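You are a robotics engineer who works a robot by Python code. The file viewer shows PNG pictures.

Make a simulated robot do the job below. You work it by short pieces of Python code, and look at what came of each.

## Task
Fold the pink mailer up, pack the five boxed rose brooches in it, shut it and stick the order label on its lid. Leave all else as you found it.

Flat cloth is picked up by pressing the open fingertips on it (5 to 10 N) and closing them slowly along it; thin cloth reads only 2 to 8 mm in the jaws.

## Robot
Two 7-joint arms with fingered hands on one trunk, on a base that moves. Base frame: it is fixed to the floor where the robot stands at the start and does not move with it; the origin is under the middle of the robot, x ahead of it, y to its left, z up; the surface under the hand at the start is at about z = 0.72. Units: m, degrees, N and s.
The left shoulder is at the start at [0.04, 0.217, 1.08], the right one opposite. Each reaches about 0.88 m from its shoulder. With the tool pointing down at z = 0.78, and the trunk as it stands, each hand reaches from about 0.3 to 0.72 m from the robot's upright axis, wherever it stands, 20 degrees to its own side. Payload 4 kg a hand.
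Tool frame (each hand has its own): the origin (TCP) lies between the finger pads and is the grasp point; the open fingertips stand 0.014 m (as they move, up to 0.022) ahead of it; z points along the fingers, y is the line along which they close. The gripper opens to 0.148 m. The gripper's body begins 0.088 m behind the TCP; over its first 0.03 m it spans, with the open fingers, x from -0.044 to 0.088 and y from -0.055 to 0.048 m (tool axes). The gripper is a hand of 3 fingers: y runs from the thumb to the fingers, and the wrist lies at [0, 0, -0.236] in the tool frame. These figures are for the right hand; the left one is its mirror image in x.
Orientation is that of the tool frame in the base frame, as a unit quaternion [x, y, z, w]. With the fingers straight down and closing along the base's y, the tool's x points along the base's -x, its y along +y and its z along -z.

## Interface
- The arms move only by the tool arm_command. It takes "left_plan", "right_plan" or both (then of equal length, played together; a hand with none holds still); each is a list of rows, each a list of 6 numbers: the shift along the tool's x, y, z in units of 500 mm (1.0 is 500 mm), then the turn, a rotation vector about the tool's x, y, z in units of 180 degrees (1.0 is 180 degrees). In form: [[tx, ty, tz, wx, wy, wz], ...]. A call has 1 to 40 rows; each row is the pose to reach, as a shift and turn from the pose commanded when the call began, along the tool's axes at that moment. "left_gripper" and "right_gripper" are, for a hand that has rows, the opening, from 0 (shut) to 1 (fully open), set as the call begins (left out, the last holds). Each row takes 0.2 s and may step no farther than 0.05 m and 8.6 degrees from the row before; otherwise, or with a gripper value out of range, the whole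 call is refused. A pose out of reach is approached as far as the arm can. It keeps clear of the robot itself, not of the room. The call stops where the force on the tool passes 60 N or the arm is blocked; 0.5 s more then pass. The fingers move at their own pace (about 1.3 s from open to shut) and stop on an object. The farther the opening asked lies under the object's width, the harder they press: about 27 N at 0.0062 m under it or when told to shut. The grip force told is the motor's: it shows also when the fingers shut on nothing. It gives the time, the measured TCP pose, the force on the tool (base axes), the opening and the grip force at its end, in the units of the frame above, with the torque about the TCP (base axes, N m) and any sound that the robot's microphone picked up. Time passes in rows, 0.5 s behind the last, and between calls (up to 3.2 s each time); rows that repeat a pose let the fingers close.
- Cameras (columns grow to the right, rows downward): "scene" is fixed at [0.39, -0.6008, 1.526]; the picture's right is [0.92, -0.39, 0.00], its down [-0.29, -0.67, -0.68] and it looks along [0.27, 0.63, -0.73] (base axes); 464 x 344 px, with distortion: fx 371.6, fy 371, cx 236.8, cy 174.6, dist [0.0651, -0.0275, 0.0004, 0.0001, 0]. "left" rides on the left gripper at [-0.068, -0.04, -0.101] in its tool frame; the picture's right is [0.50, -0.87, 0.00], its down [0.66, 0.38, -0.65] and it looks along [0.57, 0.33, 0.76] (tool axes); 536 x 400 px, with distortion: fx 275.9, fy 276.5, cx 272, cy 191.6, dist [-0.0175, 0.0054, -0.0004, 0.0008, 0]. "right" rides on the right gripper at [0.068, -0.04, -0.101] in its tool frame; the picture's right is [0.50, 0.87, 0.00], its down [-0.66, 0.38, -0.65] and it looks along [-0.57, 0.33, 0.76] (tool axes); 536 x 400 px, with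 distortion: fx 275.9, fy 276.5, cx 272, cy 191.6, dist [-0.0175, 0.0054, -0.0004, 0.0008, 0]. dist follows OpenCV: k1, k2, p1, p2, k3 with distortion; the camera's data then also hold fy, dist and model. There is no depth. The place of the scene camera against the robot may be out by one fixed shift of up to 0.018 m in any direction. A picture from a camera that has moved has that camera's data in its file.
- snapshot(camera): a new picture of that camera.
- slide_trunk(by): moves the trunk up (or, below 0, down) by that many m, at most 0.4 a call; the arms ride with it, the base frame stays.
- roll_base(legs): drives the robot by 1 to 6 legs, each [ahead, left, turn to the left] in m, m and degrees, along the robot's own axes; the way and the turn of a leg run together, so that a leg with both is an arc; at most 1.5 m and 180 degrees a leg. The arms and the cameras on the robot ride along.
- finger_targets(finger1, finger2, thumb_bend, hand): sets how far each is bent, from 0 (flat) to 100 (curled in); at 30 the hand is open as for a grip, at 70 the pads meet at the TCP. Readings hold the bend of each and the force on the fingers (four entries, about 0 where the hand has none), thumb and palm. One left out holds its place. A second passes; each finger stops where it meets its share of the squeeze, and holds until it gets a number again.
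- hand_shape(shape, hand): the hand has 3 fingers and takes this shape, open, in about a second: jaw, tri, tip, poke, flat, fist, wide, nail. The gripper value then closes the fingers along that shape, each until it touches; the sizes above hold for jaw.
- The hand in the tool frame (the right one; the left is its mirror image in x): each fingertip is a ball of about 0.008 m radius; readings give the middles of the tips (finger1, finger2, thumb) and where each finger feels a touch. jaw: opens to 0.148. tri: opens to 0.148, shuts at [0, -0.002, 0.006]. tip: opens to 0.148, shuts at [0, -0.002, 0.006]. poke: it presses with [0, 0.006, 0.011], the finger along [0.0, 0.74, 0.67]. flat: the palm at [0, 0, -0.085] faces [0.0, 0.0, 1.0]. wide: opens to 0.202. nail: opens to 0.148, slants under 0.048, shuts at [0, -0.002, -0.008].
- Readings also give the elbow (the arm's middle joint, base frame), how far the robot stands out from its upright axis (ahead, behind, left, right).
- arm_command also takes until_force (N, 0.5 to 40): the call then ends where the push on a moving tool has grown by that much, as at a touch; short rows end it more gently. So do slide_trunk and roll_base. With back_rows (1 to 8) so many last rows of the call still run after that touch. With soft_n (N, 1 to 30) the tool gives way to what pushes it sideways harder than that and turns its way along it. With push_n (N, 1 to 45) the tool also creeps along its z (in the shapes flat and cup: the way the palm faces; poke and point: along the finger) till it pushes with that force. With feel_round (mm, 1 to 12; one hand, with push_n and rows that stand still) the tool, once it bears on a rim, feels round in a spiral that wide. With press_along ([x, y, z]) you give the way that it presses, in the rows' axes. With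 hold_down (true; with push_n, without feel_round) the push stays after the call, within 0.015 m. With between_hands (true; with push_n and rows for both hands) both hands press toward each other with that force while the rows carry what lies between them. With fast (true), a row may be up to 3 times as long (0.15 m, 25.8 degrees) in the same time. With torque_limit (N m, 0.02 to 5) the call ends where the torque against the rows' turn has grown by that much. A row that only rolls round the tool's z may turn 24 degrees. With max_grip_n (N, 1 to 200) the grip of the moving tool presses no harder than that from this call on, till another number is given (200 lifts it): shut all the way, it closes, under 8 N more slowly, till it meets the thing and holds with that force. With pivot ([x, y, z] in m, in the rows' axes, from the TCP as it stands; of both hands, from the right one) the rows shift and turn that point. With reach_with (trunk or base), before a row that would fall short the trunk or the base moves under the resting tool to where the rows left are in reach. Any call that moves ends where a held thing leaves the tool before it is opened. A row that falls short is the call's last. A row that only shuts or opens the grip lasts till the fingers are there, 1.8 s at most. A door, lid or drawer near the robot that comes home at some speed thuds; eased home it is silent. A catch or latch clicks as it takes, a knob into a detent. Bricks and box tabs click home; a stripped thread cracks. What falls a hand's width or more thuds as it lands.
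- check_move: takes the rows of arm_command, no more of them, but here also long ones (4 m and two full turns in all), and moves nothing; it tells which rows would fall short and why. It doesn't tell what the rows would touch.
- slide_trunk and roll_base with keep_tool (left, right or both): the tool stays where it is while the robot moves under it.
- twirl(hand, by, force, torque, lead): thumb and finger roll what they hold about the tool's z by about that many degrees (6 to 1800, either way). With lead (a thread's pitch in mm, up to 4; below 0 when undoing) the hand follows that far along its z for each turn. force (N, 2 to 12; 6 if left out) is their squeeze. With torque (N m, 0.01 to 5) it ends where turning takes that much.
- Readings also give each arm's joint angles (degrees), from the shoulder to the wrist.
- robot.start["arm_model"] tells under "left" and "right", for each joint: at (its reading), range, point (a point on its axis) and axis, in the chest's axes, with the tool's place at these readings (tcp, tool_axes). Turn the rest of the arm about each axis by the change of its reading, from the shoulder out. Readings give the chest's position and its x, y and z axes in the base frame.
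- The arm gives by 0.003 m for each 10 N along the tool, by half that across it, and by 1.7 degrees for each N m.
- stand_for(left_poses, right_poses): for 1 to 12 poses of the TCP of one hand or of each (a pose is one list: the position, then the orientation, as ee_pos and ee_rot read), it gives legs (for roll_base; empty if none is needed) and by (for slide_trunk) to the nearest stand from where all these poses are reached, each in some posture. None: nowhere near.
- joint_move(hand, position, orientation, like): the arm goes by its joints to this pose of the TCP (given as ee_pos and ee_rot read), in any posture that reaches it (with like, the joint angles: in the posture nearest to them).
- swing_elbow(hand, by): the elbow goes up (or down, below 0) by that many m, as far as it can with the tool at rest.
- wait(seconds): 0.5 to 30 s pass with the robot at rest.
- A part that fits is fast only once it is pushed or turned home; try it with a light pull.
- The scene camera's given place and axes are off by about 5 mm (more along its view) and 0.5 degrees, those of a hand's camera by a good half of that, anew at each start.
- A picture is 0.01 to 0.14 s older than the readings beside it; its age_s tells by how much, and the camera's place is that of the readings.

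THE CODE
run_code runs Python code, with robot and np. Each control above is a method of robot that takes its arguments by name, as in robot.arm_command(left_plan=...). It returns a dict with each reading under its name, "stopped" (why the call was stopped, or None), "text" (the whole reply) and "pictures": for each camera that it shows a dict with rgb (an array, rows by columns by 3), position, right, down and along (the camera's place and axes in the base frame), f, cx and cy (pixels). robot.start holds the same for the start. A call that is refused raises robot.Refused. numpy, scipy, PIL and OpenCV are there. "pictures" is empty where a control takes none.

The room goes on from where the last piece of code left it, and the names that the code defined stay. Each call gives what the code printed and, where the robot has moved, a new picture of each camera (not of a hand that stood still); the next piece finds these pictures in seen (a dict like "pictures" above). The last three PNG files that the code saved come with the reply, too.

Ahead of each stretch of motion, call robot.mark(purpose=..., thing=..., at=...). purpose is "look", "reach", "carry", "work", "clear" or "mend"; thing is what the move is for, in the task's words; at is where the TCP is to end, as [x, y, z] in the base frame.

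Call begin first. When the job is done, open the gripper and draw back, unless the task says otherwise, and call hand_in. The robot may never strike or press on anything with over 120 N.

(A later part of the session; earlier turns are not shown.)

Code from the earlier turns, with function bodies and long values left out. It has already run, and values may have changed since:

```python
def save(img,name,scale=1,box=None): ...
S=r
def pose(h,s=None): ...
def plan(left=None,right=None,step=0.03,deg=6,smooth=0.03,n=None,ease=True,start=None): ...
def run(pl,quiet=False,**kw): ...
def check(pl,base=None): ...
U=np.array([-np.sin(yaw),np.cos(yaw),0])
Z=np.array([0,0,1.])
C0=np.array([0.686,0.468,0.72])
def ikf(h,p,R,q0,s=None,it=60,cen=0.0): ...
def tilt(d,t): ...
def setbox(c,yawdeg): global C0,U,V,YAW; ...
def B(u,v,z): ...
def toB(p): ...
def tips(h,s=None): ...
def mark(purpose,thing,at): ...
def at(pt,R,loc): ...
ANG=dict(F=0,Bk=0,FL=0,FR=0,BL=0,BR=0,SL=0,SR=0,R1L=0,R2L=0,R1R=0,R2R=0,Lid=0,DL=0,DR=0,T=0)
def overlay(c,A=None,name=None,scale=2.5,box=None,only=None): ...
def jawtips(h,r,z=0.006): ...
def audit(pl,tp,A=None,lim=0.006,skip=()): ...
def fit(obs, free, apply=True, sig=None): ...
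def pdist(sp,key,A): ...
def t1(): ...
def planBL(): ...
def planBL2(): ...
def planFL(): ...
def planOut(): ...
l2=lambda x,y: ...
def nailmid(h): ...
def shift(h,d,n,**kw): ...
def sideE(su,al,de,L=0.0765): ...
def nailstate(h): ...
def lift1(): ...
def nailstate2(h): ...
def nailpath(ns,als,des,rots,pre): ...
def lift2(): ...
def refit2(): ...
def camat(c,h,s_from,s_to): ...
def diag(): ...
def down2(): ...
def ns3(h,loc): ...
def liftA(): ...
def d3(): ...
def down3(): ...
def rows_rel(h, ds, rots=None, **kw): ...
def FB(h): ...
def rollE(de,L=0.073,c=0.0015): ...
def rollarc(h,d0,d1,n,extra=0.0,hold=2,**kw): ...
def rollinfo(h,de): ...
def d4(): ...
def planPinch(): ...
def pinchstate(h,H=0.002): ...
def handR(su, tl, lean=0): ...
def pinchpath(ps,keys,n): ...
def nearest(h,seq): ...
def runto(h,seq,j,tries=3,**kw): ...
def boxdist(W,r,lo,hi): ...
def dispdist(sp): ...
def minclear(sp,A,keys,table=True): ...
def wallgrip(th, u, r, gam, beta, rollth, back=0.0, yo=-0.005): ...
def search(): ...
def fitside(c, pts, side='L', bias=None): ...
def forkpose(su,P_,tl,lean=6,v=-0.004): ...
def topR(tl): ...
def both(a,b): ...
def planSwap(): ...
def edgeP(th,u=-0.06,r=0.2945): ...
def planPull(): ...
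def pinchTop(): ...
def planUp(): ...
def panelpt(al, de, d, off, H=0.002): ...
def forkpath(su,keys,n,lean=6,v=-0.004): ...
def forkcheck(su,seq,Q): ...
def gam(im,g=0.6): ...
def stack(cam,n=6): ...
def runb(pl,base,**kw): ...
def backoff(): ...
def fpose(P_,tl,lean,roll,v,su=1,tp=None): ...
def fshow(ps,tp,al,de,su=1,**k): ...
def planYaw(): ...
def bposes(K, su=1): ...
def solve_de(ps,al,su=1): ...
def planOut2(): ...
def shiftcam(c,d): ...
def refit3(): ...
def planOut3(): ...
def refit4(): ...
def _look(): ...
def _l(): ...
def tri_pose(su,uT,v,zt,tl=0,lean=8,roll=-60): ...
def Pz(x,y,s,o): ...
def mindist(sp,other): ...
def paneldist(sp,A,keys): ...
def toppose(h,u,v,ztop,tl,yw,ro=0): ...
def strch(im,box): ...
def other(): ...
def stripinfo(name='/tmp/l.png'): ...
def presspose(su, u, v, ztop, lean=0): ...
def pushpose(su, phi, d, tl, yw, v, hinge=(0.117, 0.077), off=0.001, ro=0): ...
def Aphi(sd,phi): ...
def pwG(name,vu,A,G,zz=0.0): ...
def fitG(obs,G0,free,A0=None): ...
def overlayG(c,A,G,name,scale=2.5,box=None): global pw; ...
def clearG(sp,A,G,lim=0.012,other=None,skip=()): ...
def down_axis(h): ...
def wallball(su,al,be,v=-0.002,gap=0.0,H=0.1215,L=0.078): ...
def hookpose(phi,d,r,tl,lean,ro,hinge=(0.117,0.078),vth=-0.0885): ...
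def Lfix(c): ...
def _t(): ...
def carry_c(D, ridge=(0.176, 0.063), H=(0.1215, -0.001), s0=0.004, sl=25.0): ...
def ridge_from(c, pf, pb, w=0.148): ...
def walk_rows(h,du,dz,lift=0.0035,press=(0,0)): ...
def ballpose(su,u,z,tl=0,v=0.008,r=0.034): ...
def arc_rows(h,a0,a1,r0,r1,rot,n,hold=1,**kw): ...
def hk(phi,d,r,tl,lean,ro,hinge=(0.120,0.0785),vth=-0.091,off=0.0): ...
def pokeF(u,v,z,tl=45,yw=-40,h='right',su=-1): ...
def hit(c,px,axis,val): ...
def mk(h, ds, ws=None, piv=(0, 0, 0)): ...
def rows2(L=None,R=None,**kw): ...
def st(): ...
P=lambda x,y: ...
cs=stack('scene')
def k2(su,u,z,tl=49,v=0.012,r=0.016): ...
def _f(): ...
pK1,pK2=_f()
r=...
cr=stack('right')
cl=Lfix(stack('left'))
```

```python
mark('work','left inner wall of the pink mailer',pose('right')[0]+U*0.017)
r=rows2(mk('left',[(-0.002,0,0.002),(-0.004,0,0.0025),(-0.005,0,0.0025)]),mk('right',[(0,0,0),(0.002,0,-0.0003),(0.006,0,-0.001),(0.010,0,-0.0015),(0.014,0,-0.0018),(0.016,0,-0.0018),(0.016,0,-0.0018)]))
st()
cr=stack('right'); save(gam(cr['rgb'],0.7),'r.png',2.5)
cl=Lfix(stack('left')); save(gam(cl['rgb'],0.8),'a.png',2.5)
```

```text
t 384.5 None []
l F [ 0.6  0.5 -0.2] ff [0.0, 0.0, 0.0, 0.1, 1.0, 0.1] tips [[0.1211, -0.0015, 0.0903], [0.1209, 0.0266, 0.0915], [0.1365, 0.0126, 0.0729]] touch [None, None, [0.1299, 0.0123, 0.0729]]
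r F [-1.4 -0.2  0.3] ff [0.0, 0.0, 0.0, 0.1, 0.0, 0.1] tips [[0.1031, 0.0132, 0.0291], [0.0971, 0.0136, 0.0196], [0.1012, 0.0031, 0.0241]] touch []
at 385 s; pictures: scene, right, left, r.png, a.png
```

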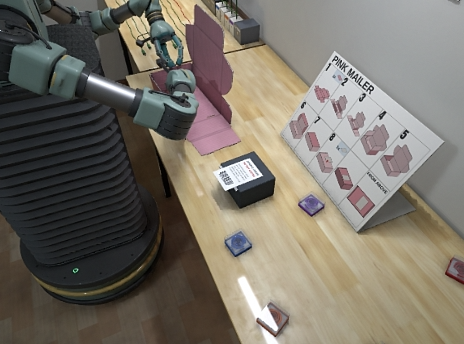

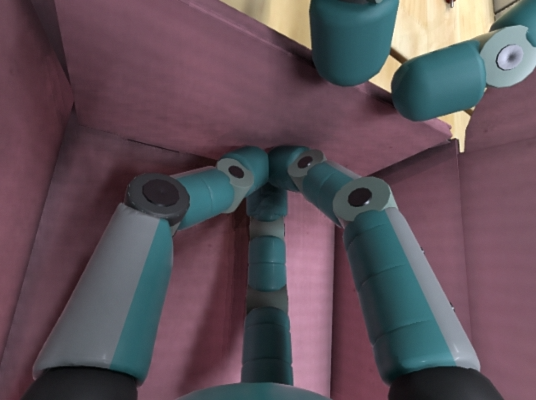

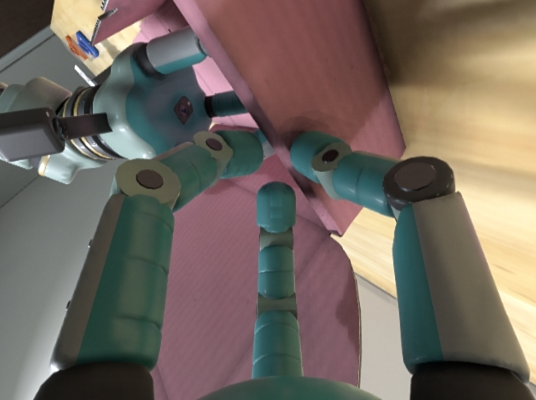

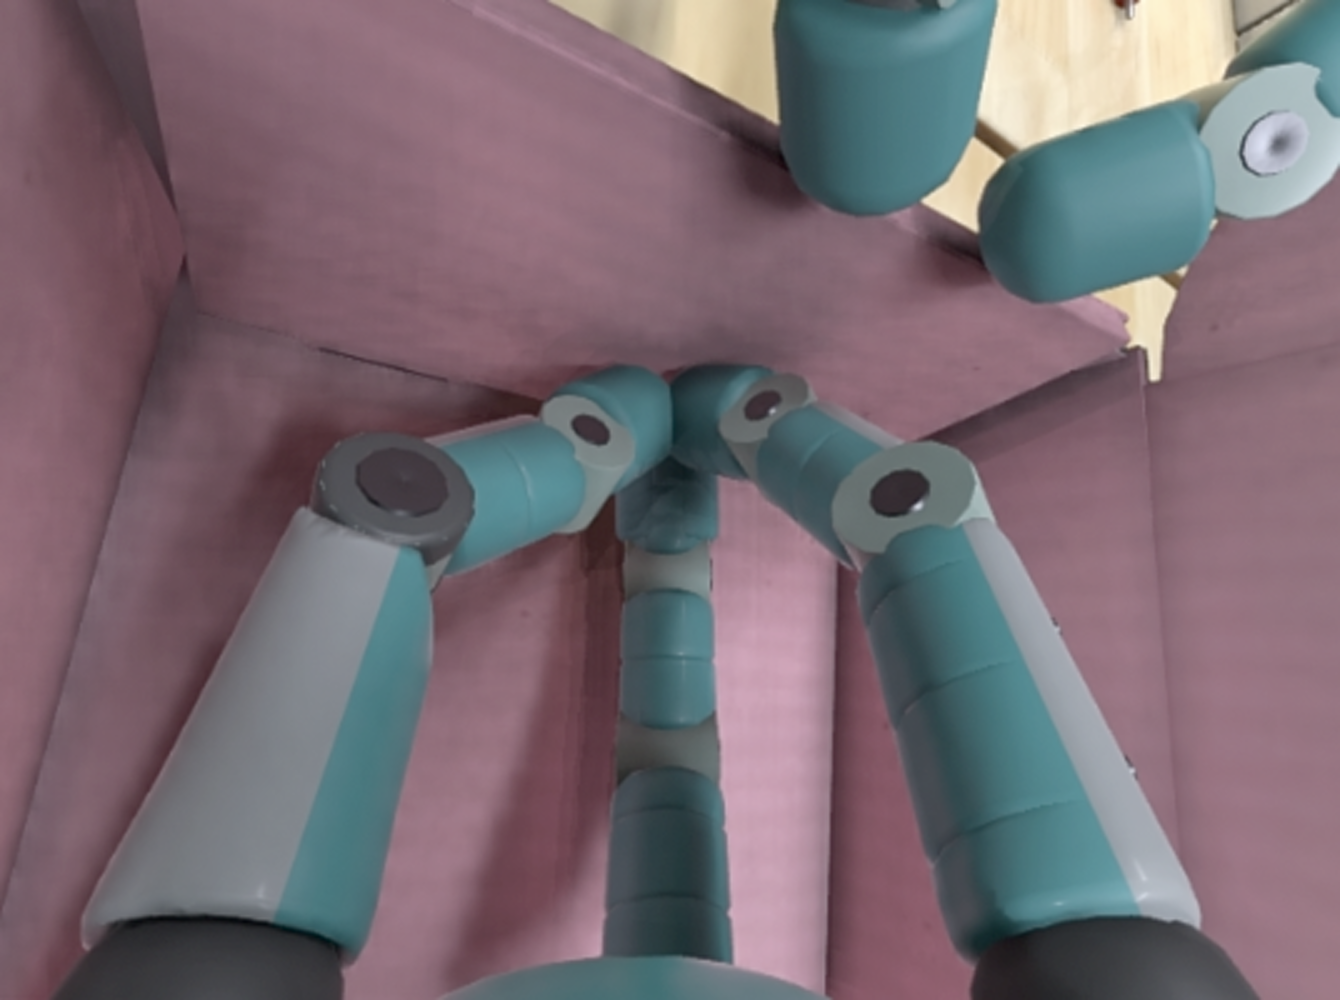

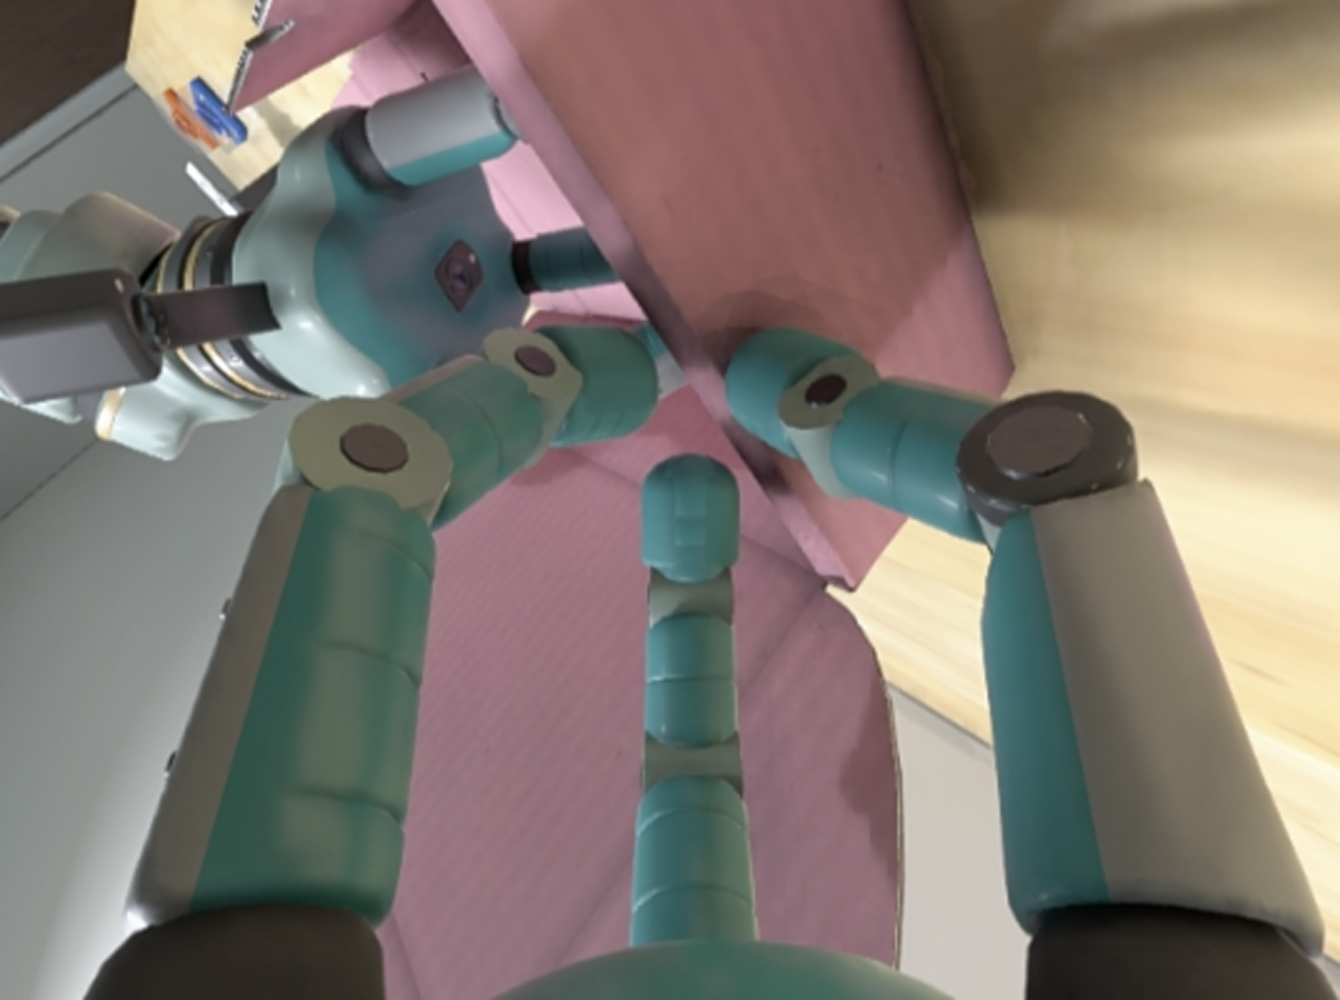

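```python
P=lambda x,y:Pz(x,y,2.5,(0,0))
for nm,px in (('tab a',(320,349)),('tab b',(447,380)),('corner',(198,313))): print(nm,hit(cr,P(*px),2,0.0))
for nm,px in (('ridge',(480,15)),('ridge',(1128,337))): print(nm,hit(cr,P(*px),2,0.078))
r=rows2(None,mk('right',[(0.002,0,0),(0.004,0,0),(0.0055,0,0),(0.0055,0,0)]))
st()
cr=stack('right'); save(gam(cr['rgb'],0.7),'r.png',2.5)
cl=Lfix(stack('left')); save(gam(cl['rgb'],0.8),'a.png',2.5)
```

```text
tab a [ 0.1059 -0.0535  0.    ]
tab b [ 0.1059 -0.0306  0.    ]
corner [ 0.107  -0.0727  0.    ]
ridge [ 0.1154 -0.0453  0.078 ]
ridge [0.1157 0.0668 0.078 ]
t 386.0 None []
l F [ 2.9  0.5 -0.1] ff [0.1, 0.0, 0.1, 0.1, 2.4, 0.0] tips [[0.1216, -0.0015, 0.0903], [0.1214, 0.0266, 0.0915], [0.137, 0.0125, 0.0729]] touch [None, None, [0.1306, 0.0126, 0.073]]
r F [-3.1  0.8  0.7] ff [0.1, 0.1, 0.1, 0.0, 0.0, 0.0] tips [[0.1064, 0.0133, 0.0297], [0.1017, 0.0133, 0.0195], [0.1057, 0.0036, 0.0261]] touch []
at 386 s; pictures: scene, right, r.png, a.png
```

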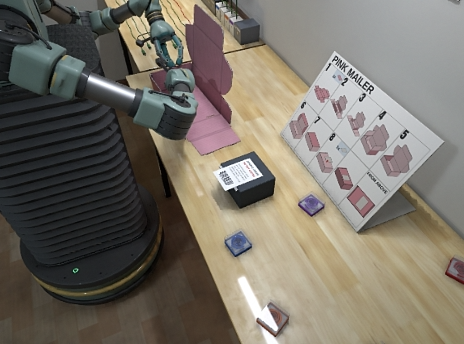

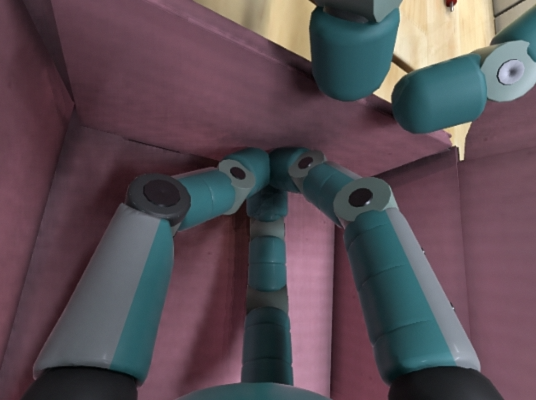

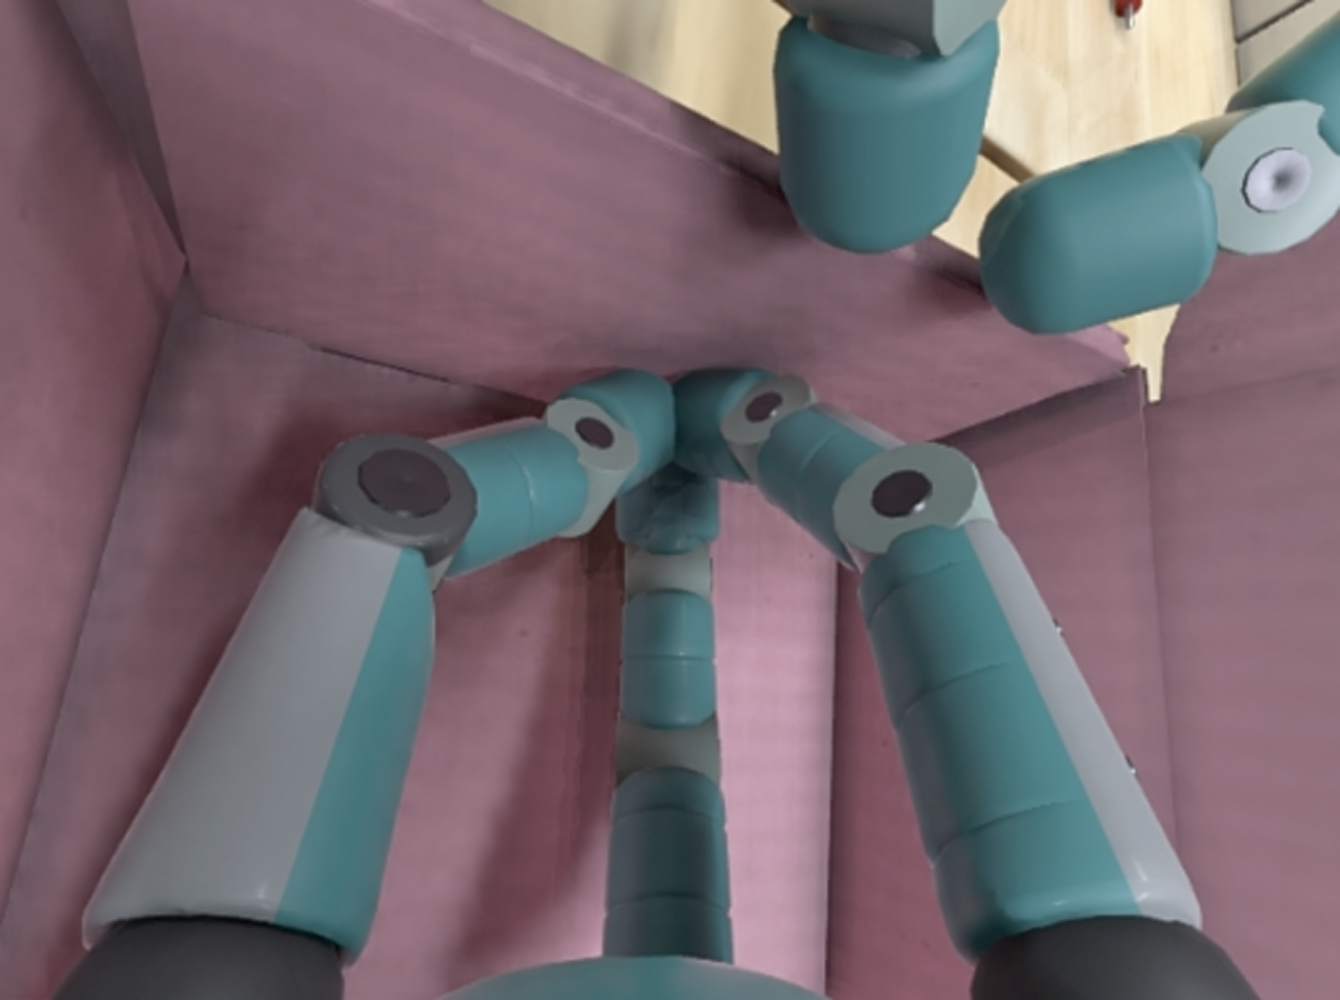

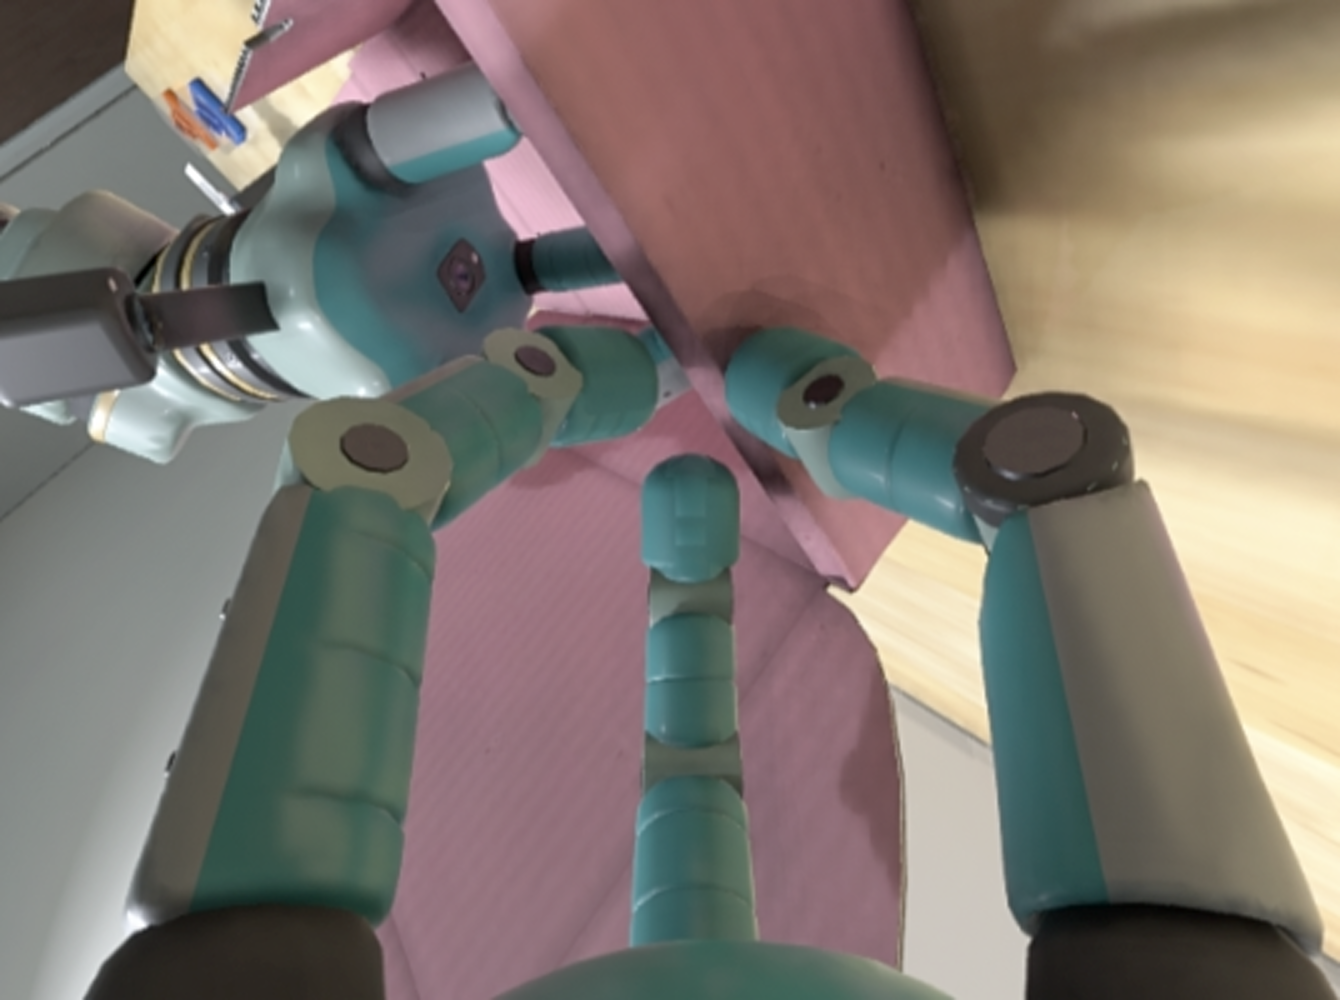

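```python
for nm,px in (('tab a',(322,349)),('tab b',(449,380)),('corner',(201,314))): print(nm,hit(cr,P(*px),2,0.0))
for nm,px in (('ridge',(430,35)),('ridge',(1128,357))): print(nm,hit(cr,P(*px),2,0.078))
r=rows2(None,mk('right',[(0.002,0,0),(0.004,0,0),(0.004,0,0)]))
st()
cr=stack('right'); save(gam(cr['rgb'],0.7),'r.png',2.5); save(gam(cr['rgb'],0.6),'b.png',8,(55,90,225,180))
cl=Lfix(stack('left')); save(gam(cl['rgb'],0.8),'a.png',2.5)
```

```text
tab a [ 0.1103 -0.0516  0.    ]
tab b [ 0.1102 -0.0286  0.    ]
corner [ 0.1113 -0.0706  0.    ]
ridge [ 0.1151 -0.0477  0.078 ]
ridge [0.1163 0.0679 0.078 ]
t 386.9 None []
l F [4.1 0.7 0.1] ff [0.1, 0.1, 0.0, 0.2, 4.1, 0.1] tips [[0.1219, -0.0002, 0.0897], [0.1216, 0.0279, 0.0909], [0.1375, 0.014, 0.0714]] touch [None, None, [0.1326, 0.0133, 0.0724]]
r F [-3.7 -0.8  1. ] ff [0.0, 0.0, 0.1, 0.0, 0.0, 0.1] tips [[0.11, 0.0134, 0.0303], [0.1055, 0.0131, 0.0204], [0.1095, 0.0035, 0.027]] touch []
at 387 s; pictures: scene, r.png, b.png, a.png
```

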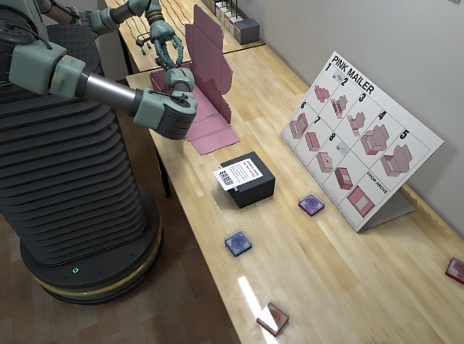

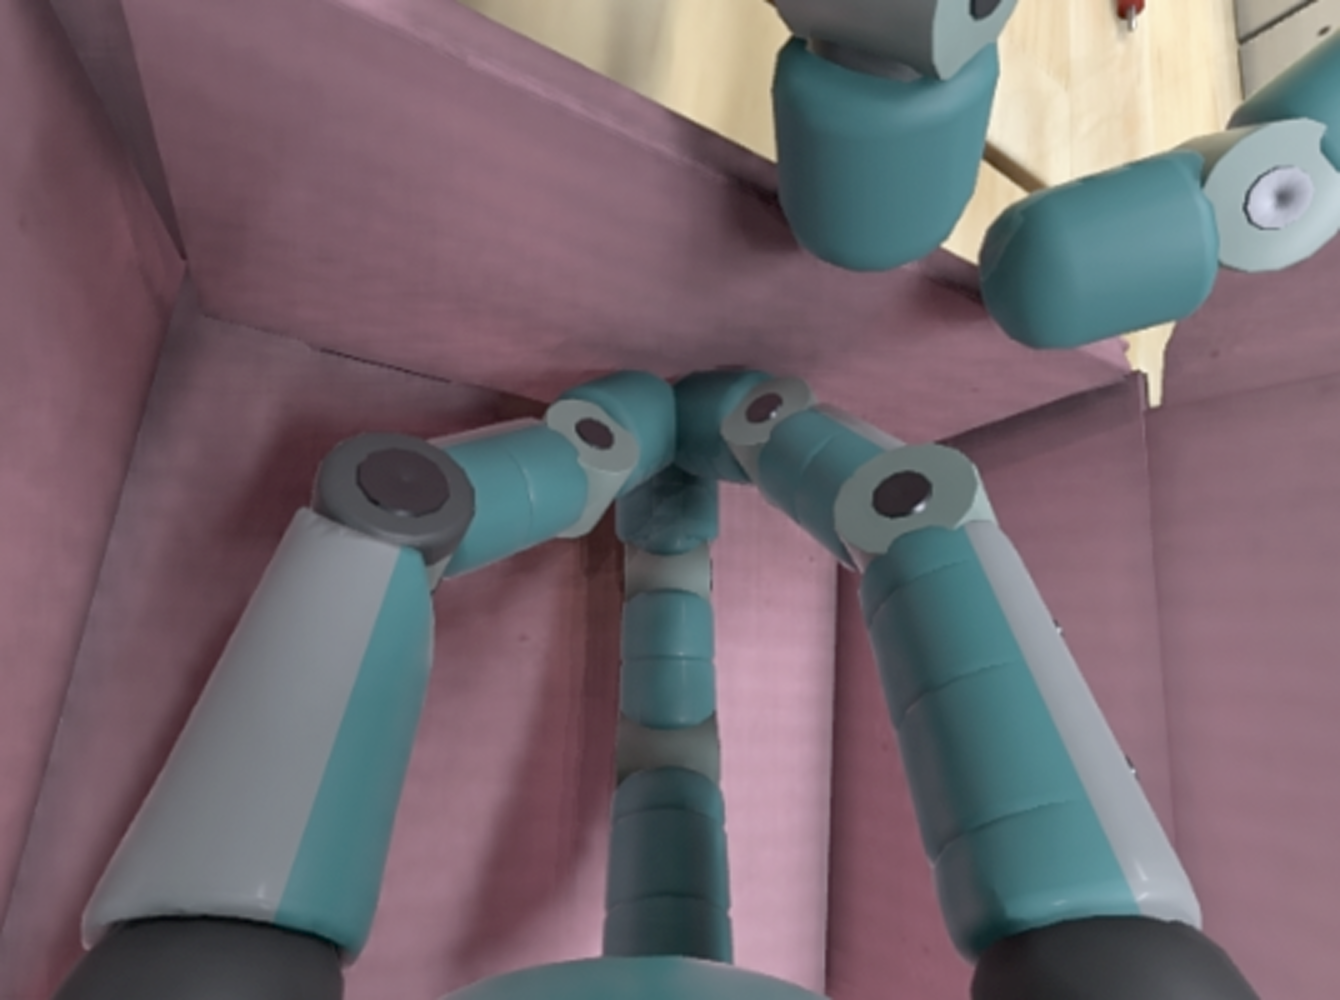

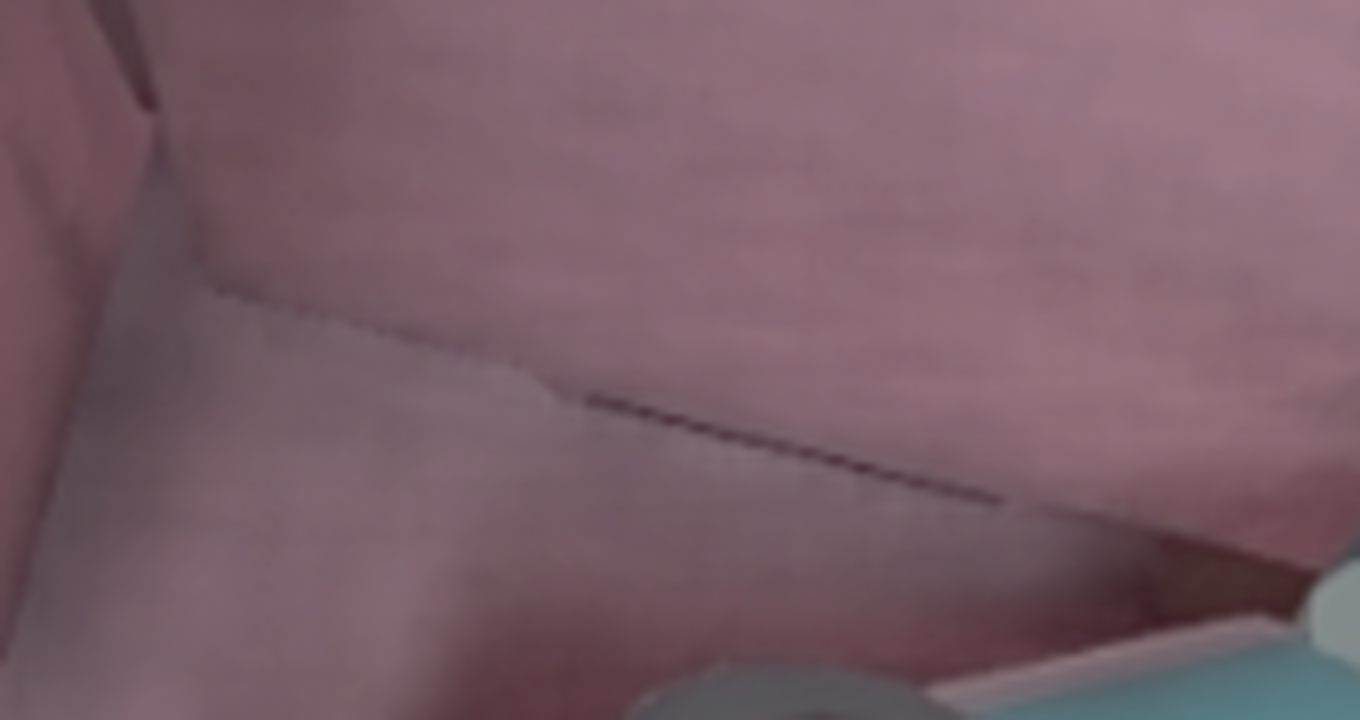

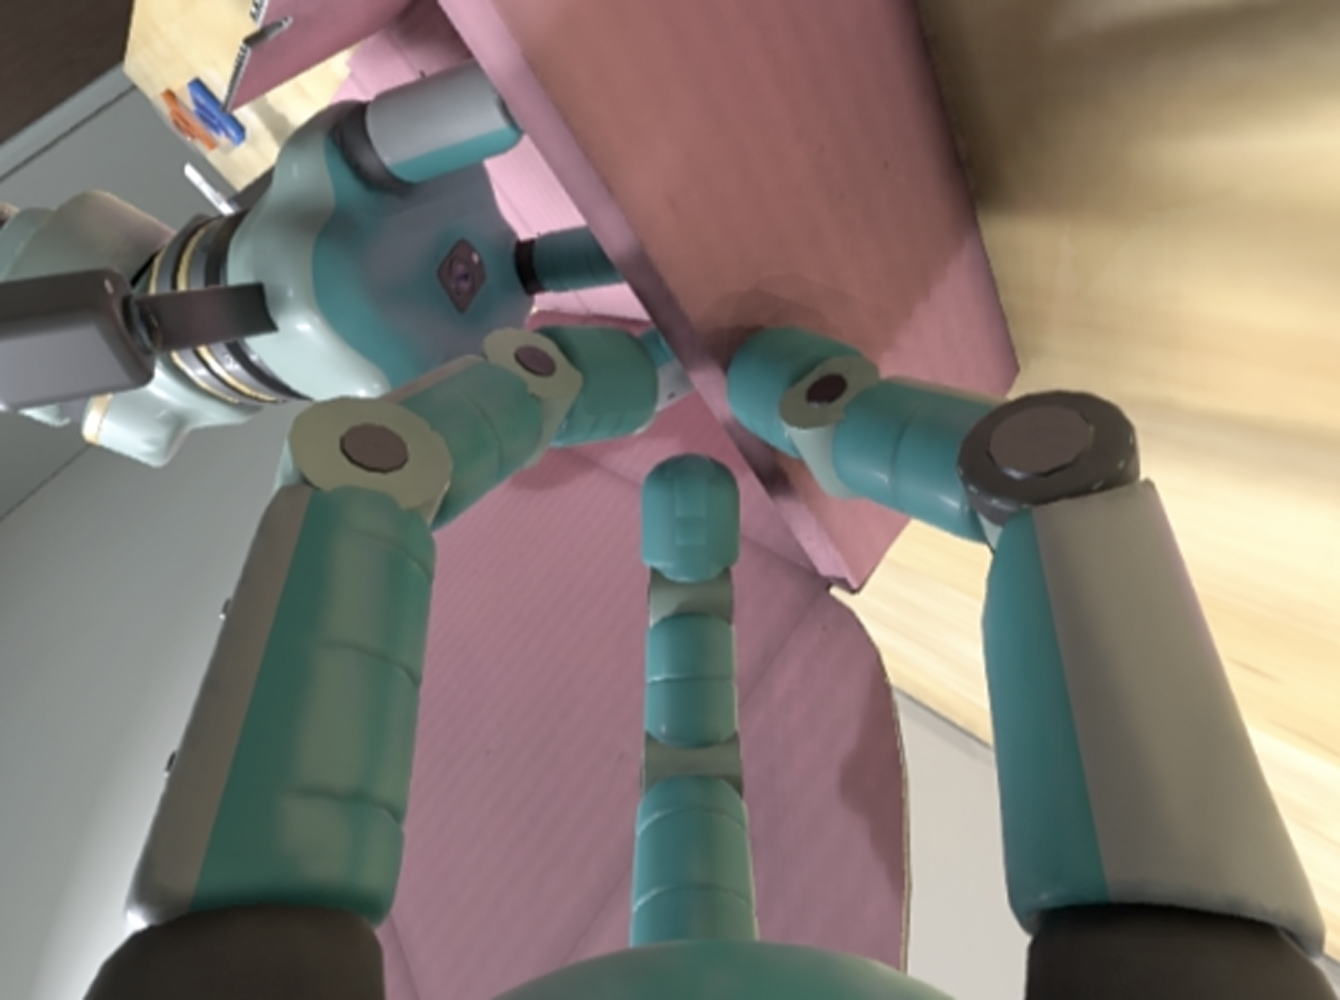

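```python
def lrep():
    global cl,cr
    cr=stack('right'); save(gam(cr['rgb'],0.6),'b.png',6,(0,40,225,180))
    cl=Lfix(stack('left')); save(gam(cl['rgb'],0.8),'a.png',4,(160,0,440,260))
for nm,px,z in (('back bottom',(1020,368),-0.0005),('bottom',(917,0),-0.0005),('back top',(857,591),0.077)): print(nm,hit(cl,P(*px),2,z))
for nm,px in (('tab a',(322,349)),('tab b',(449,380))): print(nm,hit(cr,P(*px),2,0.0))
r=rows2(mk('left',[(0,0,0)]),mk('right',[(0.002,0,0),(0.004,0,0),(0.005,0,0),(0.005,0,0)]))
st(); lrep()
```

```text
back bottom [ 0.1344  0.0747 -0.0005]
bottom [ 0.136  -0.0193 -0.0005]
back top [0.1361 0.0753 0.077 ]
tab a [ 0.114  -0.0534  0.    ]
tab b [ 0.114  -0.0303  0.    ]
t 388.0 None []
l F [5.  0.5 0.3] ff [0.1, 0.1, 0.0, 0.0, 4.3, 0.1] tips [[0.1221, -0.0001, 0.0896], [0.1219, 0.028, 0.0908], [0.138, 0.014, 0.0723]] touch [None, None, [0.1317, 0.0135, 0.0714]]
r F [-4.3 -0.4  0.7] ff [0.0, 0.0, 0.0, 0.1, 0.0, 0.0] tips [[0.1143, 0.0135, 0.0301], [0.1098, 0.0132, 0.0202], [0.1139, 0.0036, 0.0268]] touch []
at 388 s; pictures: scene, right, b.png, a.png
```

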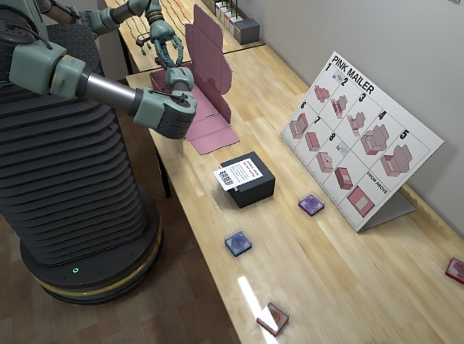

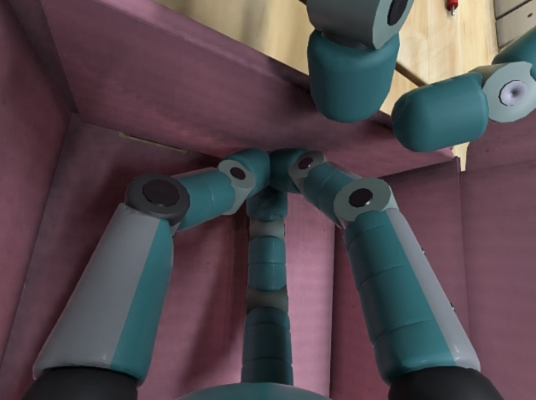

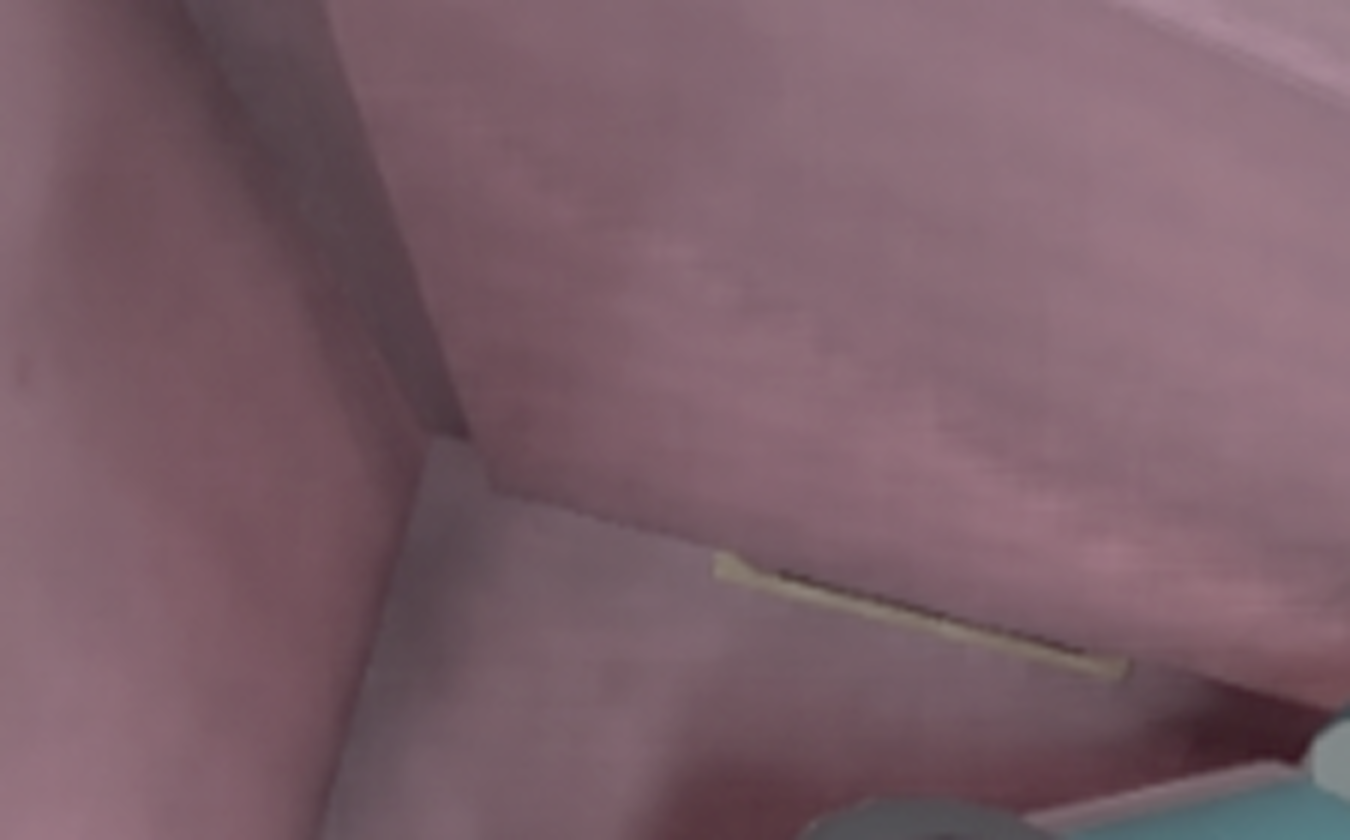

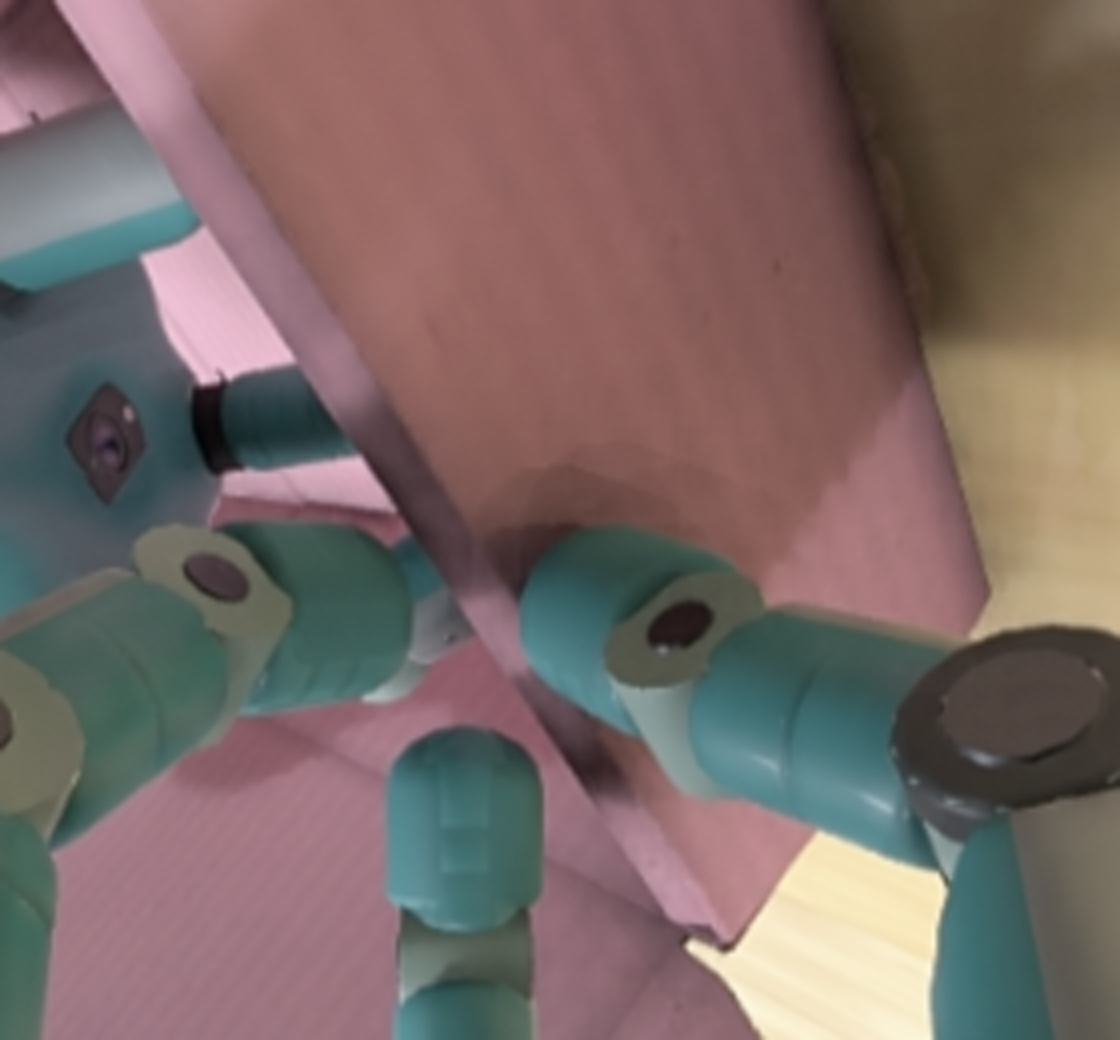

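```python
mark('work','top of the left side wall',pose('left')[0]-Z*0.005)
r=rows2(mk('left',[(0,0,-0.003),(0,0,-0.0055),(0,0,-0.008),(0,0,-0.008)]),mk('right',[(0.0005,0,0),(0.001,0,-0.001),(0.001,0,-0.002),(0.001,0,-0.002)]))
st(); lrep(); print(S['text'][-400:])
```

```text
t 389.4 None []
l F [4.6 0.9 3.2] ff [0.4, 0.2, 0.1, 0.1, 4.5, 0.0] tips [[0.1238, -0.0011, 0.0845], [0.1235, 0.027, 0.0857], [0.139, 0.0127, 0.0679]] touch [[0.1258, -0.0008, 0.0783], None, [0.1329, 0.0116, 0.0666]]
r F [-7.9 -1.4  2.5] ff [0.1, 0.1, 0.0, 0.0, 0.1, 0.0] tips [[0.1134, 0.0133, 0.0306], [0.1089, 0.013, 0.0207], [0.113, 0.0034, 0.0273]] touch []
.1441, 0.9516]
left joints allow a turn about the tool's z of: [180.0, -200.0]
right joints allow a turn about the tool's z of: [100.0, -360.0]
trunk travel left (down, up): [-0.297, 0.209]
robot x, y, heading: [0.1934, 0.4754, -0.4]
stands out: [0.517, 0.276, 0.496, 0.395]
chest position: [0.1946, 0.4768, 1.1264]
chest axes: [[1.0, -0.0049, -0.0034], [0.0049, 1.0, -0.0004], [0.0034, 0.0004, 1.0]]
at 389 s; pictures: scene, left, b.png, a.png
```

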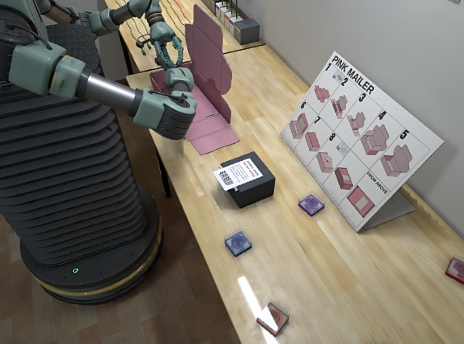

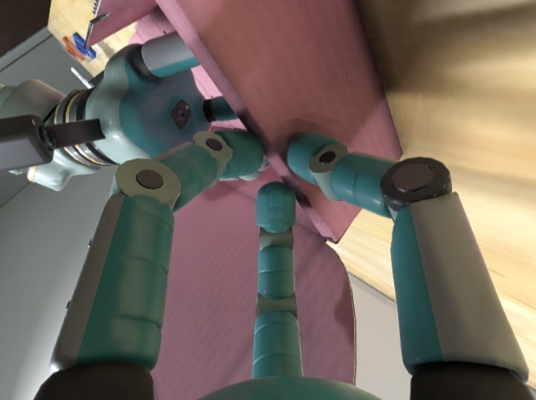

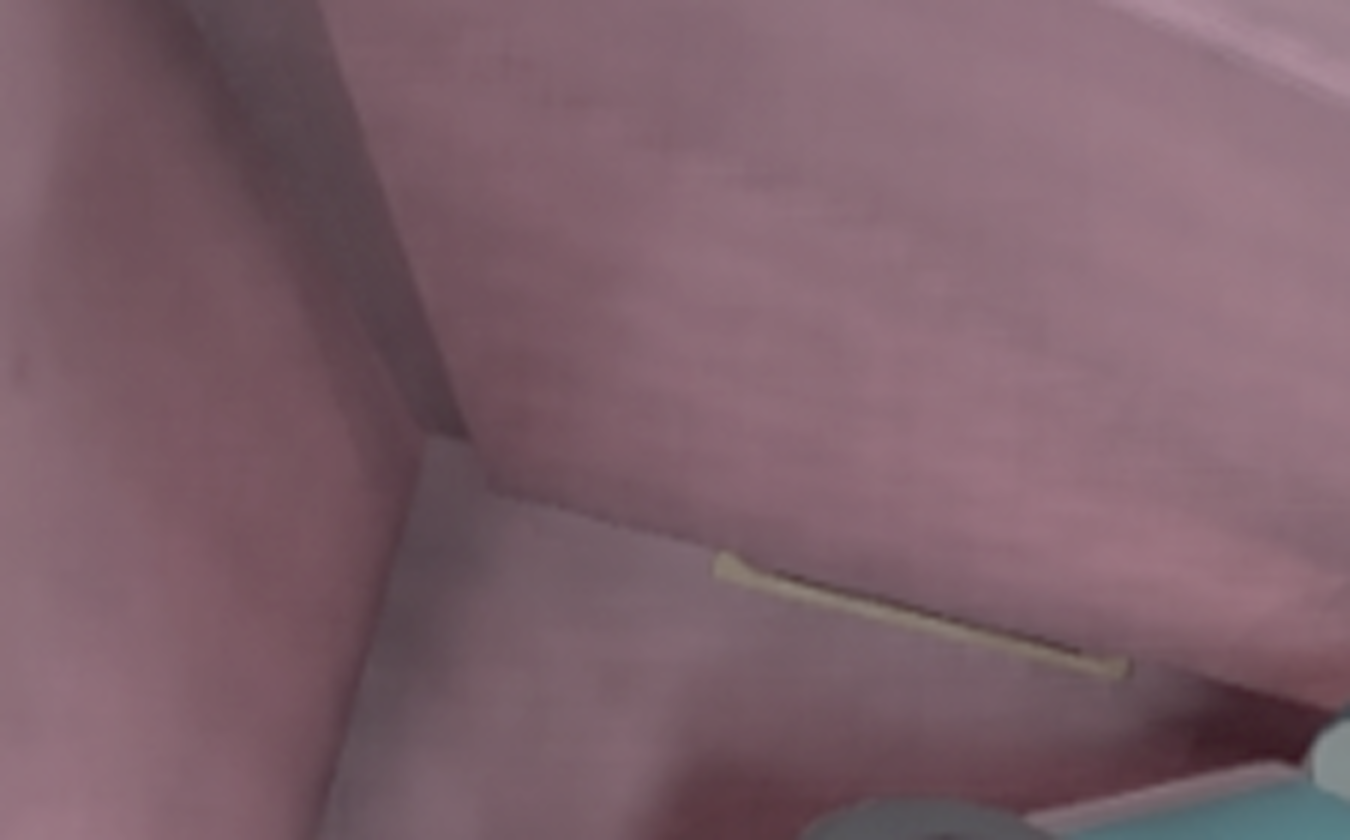

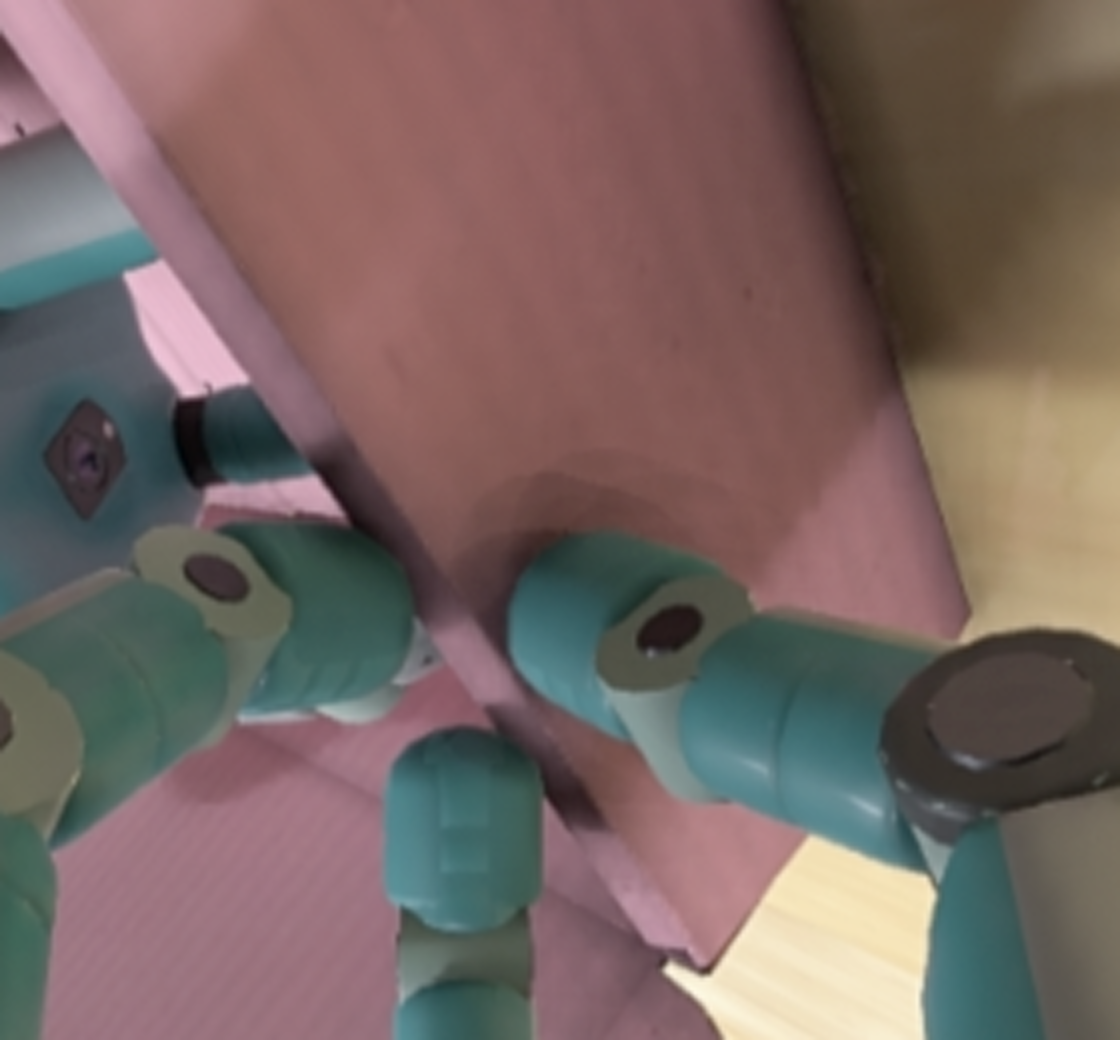

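```python
r=rows2(mk('left',[(-0.0003,0,-0.003),(-0.0006,0,-0.0055),(-0.001,0,-0.007),(-0.001,0,-0.007)]),mk('right',[(-0.0005,0,0),(-0.001,0,-0.0005),(-0.001,0,-0.001),(-0.001,0,-0.001)]))
st(); lrep()
```

```text
t 390.9 None []
l F [ 5.1  0.1 11. ] ff [2.9, 3.1, 0.0, 0.1, 6.4, 0.0] tips [[0.1203, -0.0001, 0.0823], [0.1208, 0.0274, 0.0824], [0.1385, 0.0139, 0.0622]] touch [[0.124, 0.0005, 0.0778], [0.1231, 0.0282, 0.0769], [0.1323, 0.0133, 0.0591]]
r F [-5.7  0.7  2.1] ff [0.0, 0.1, 0.1, 0.0, 0.0, 0.1] tips [[0.1142, 0.0138, 0.0273], [0.1098, 0.0135, 0.0174], [0.1138, 0.0039, 0.024]] touch []
at 391 s; pictures: scene, left, b.png, a.png
```

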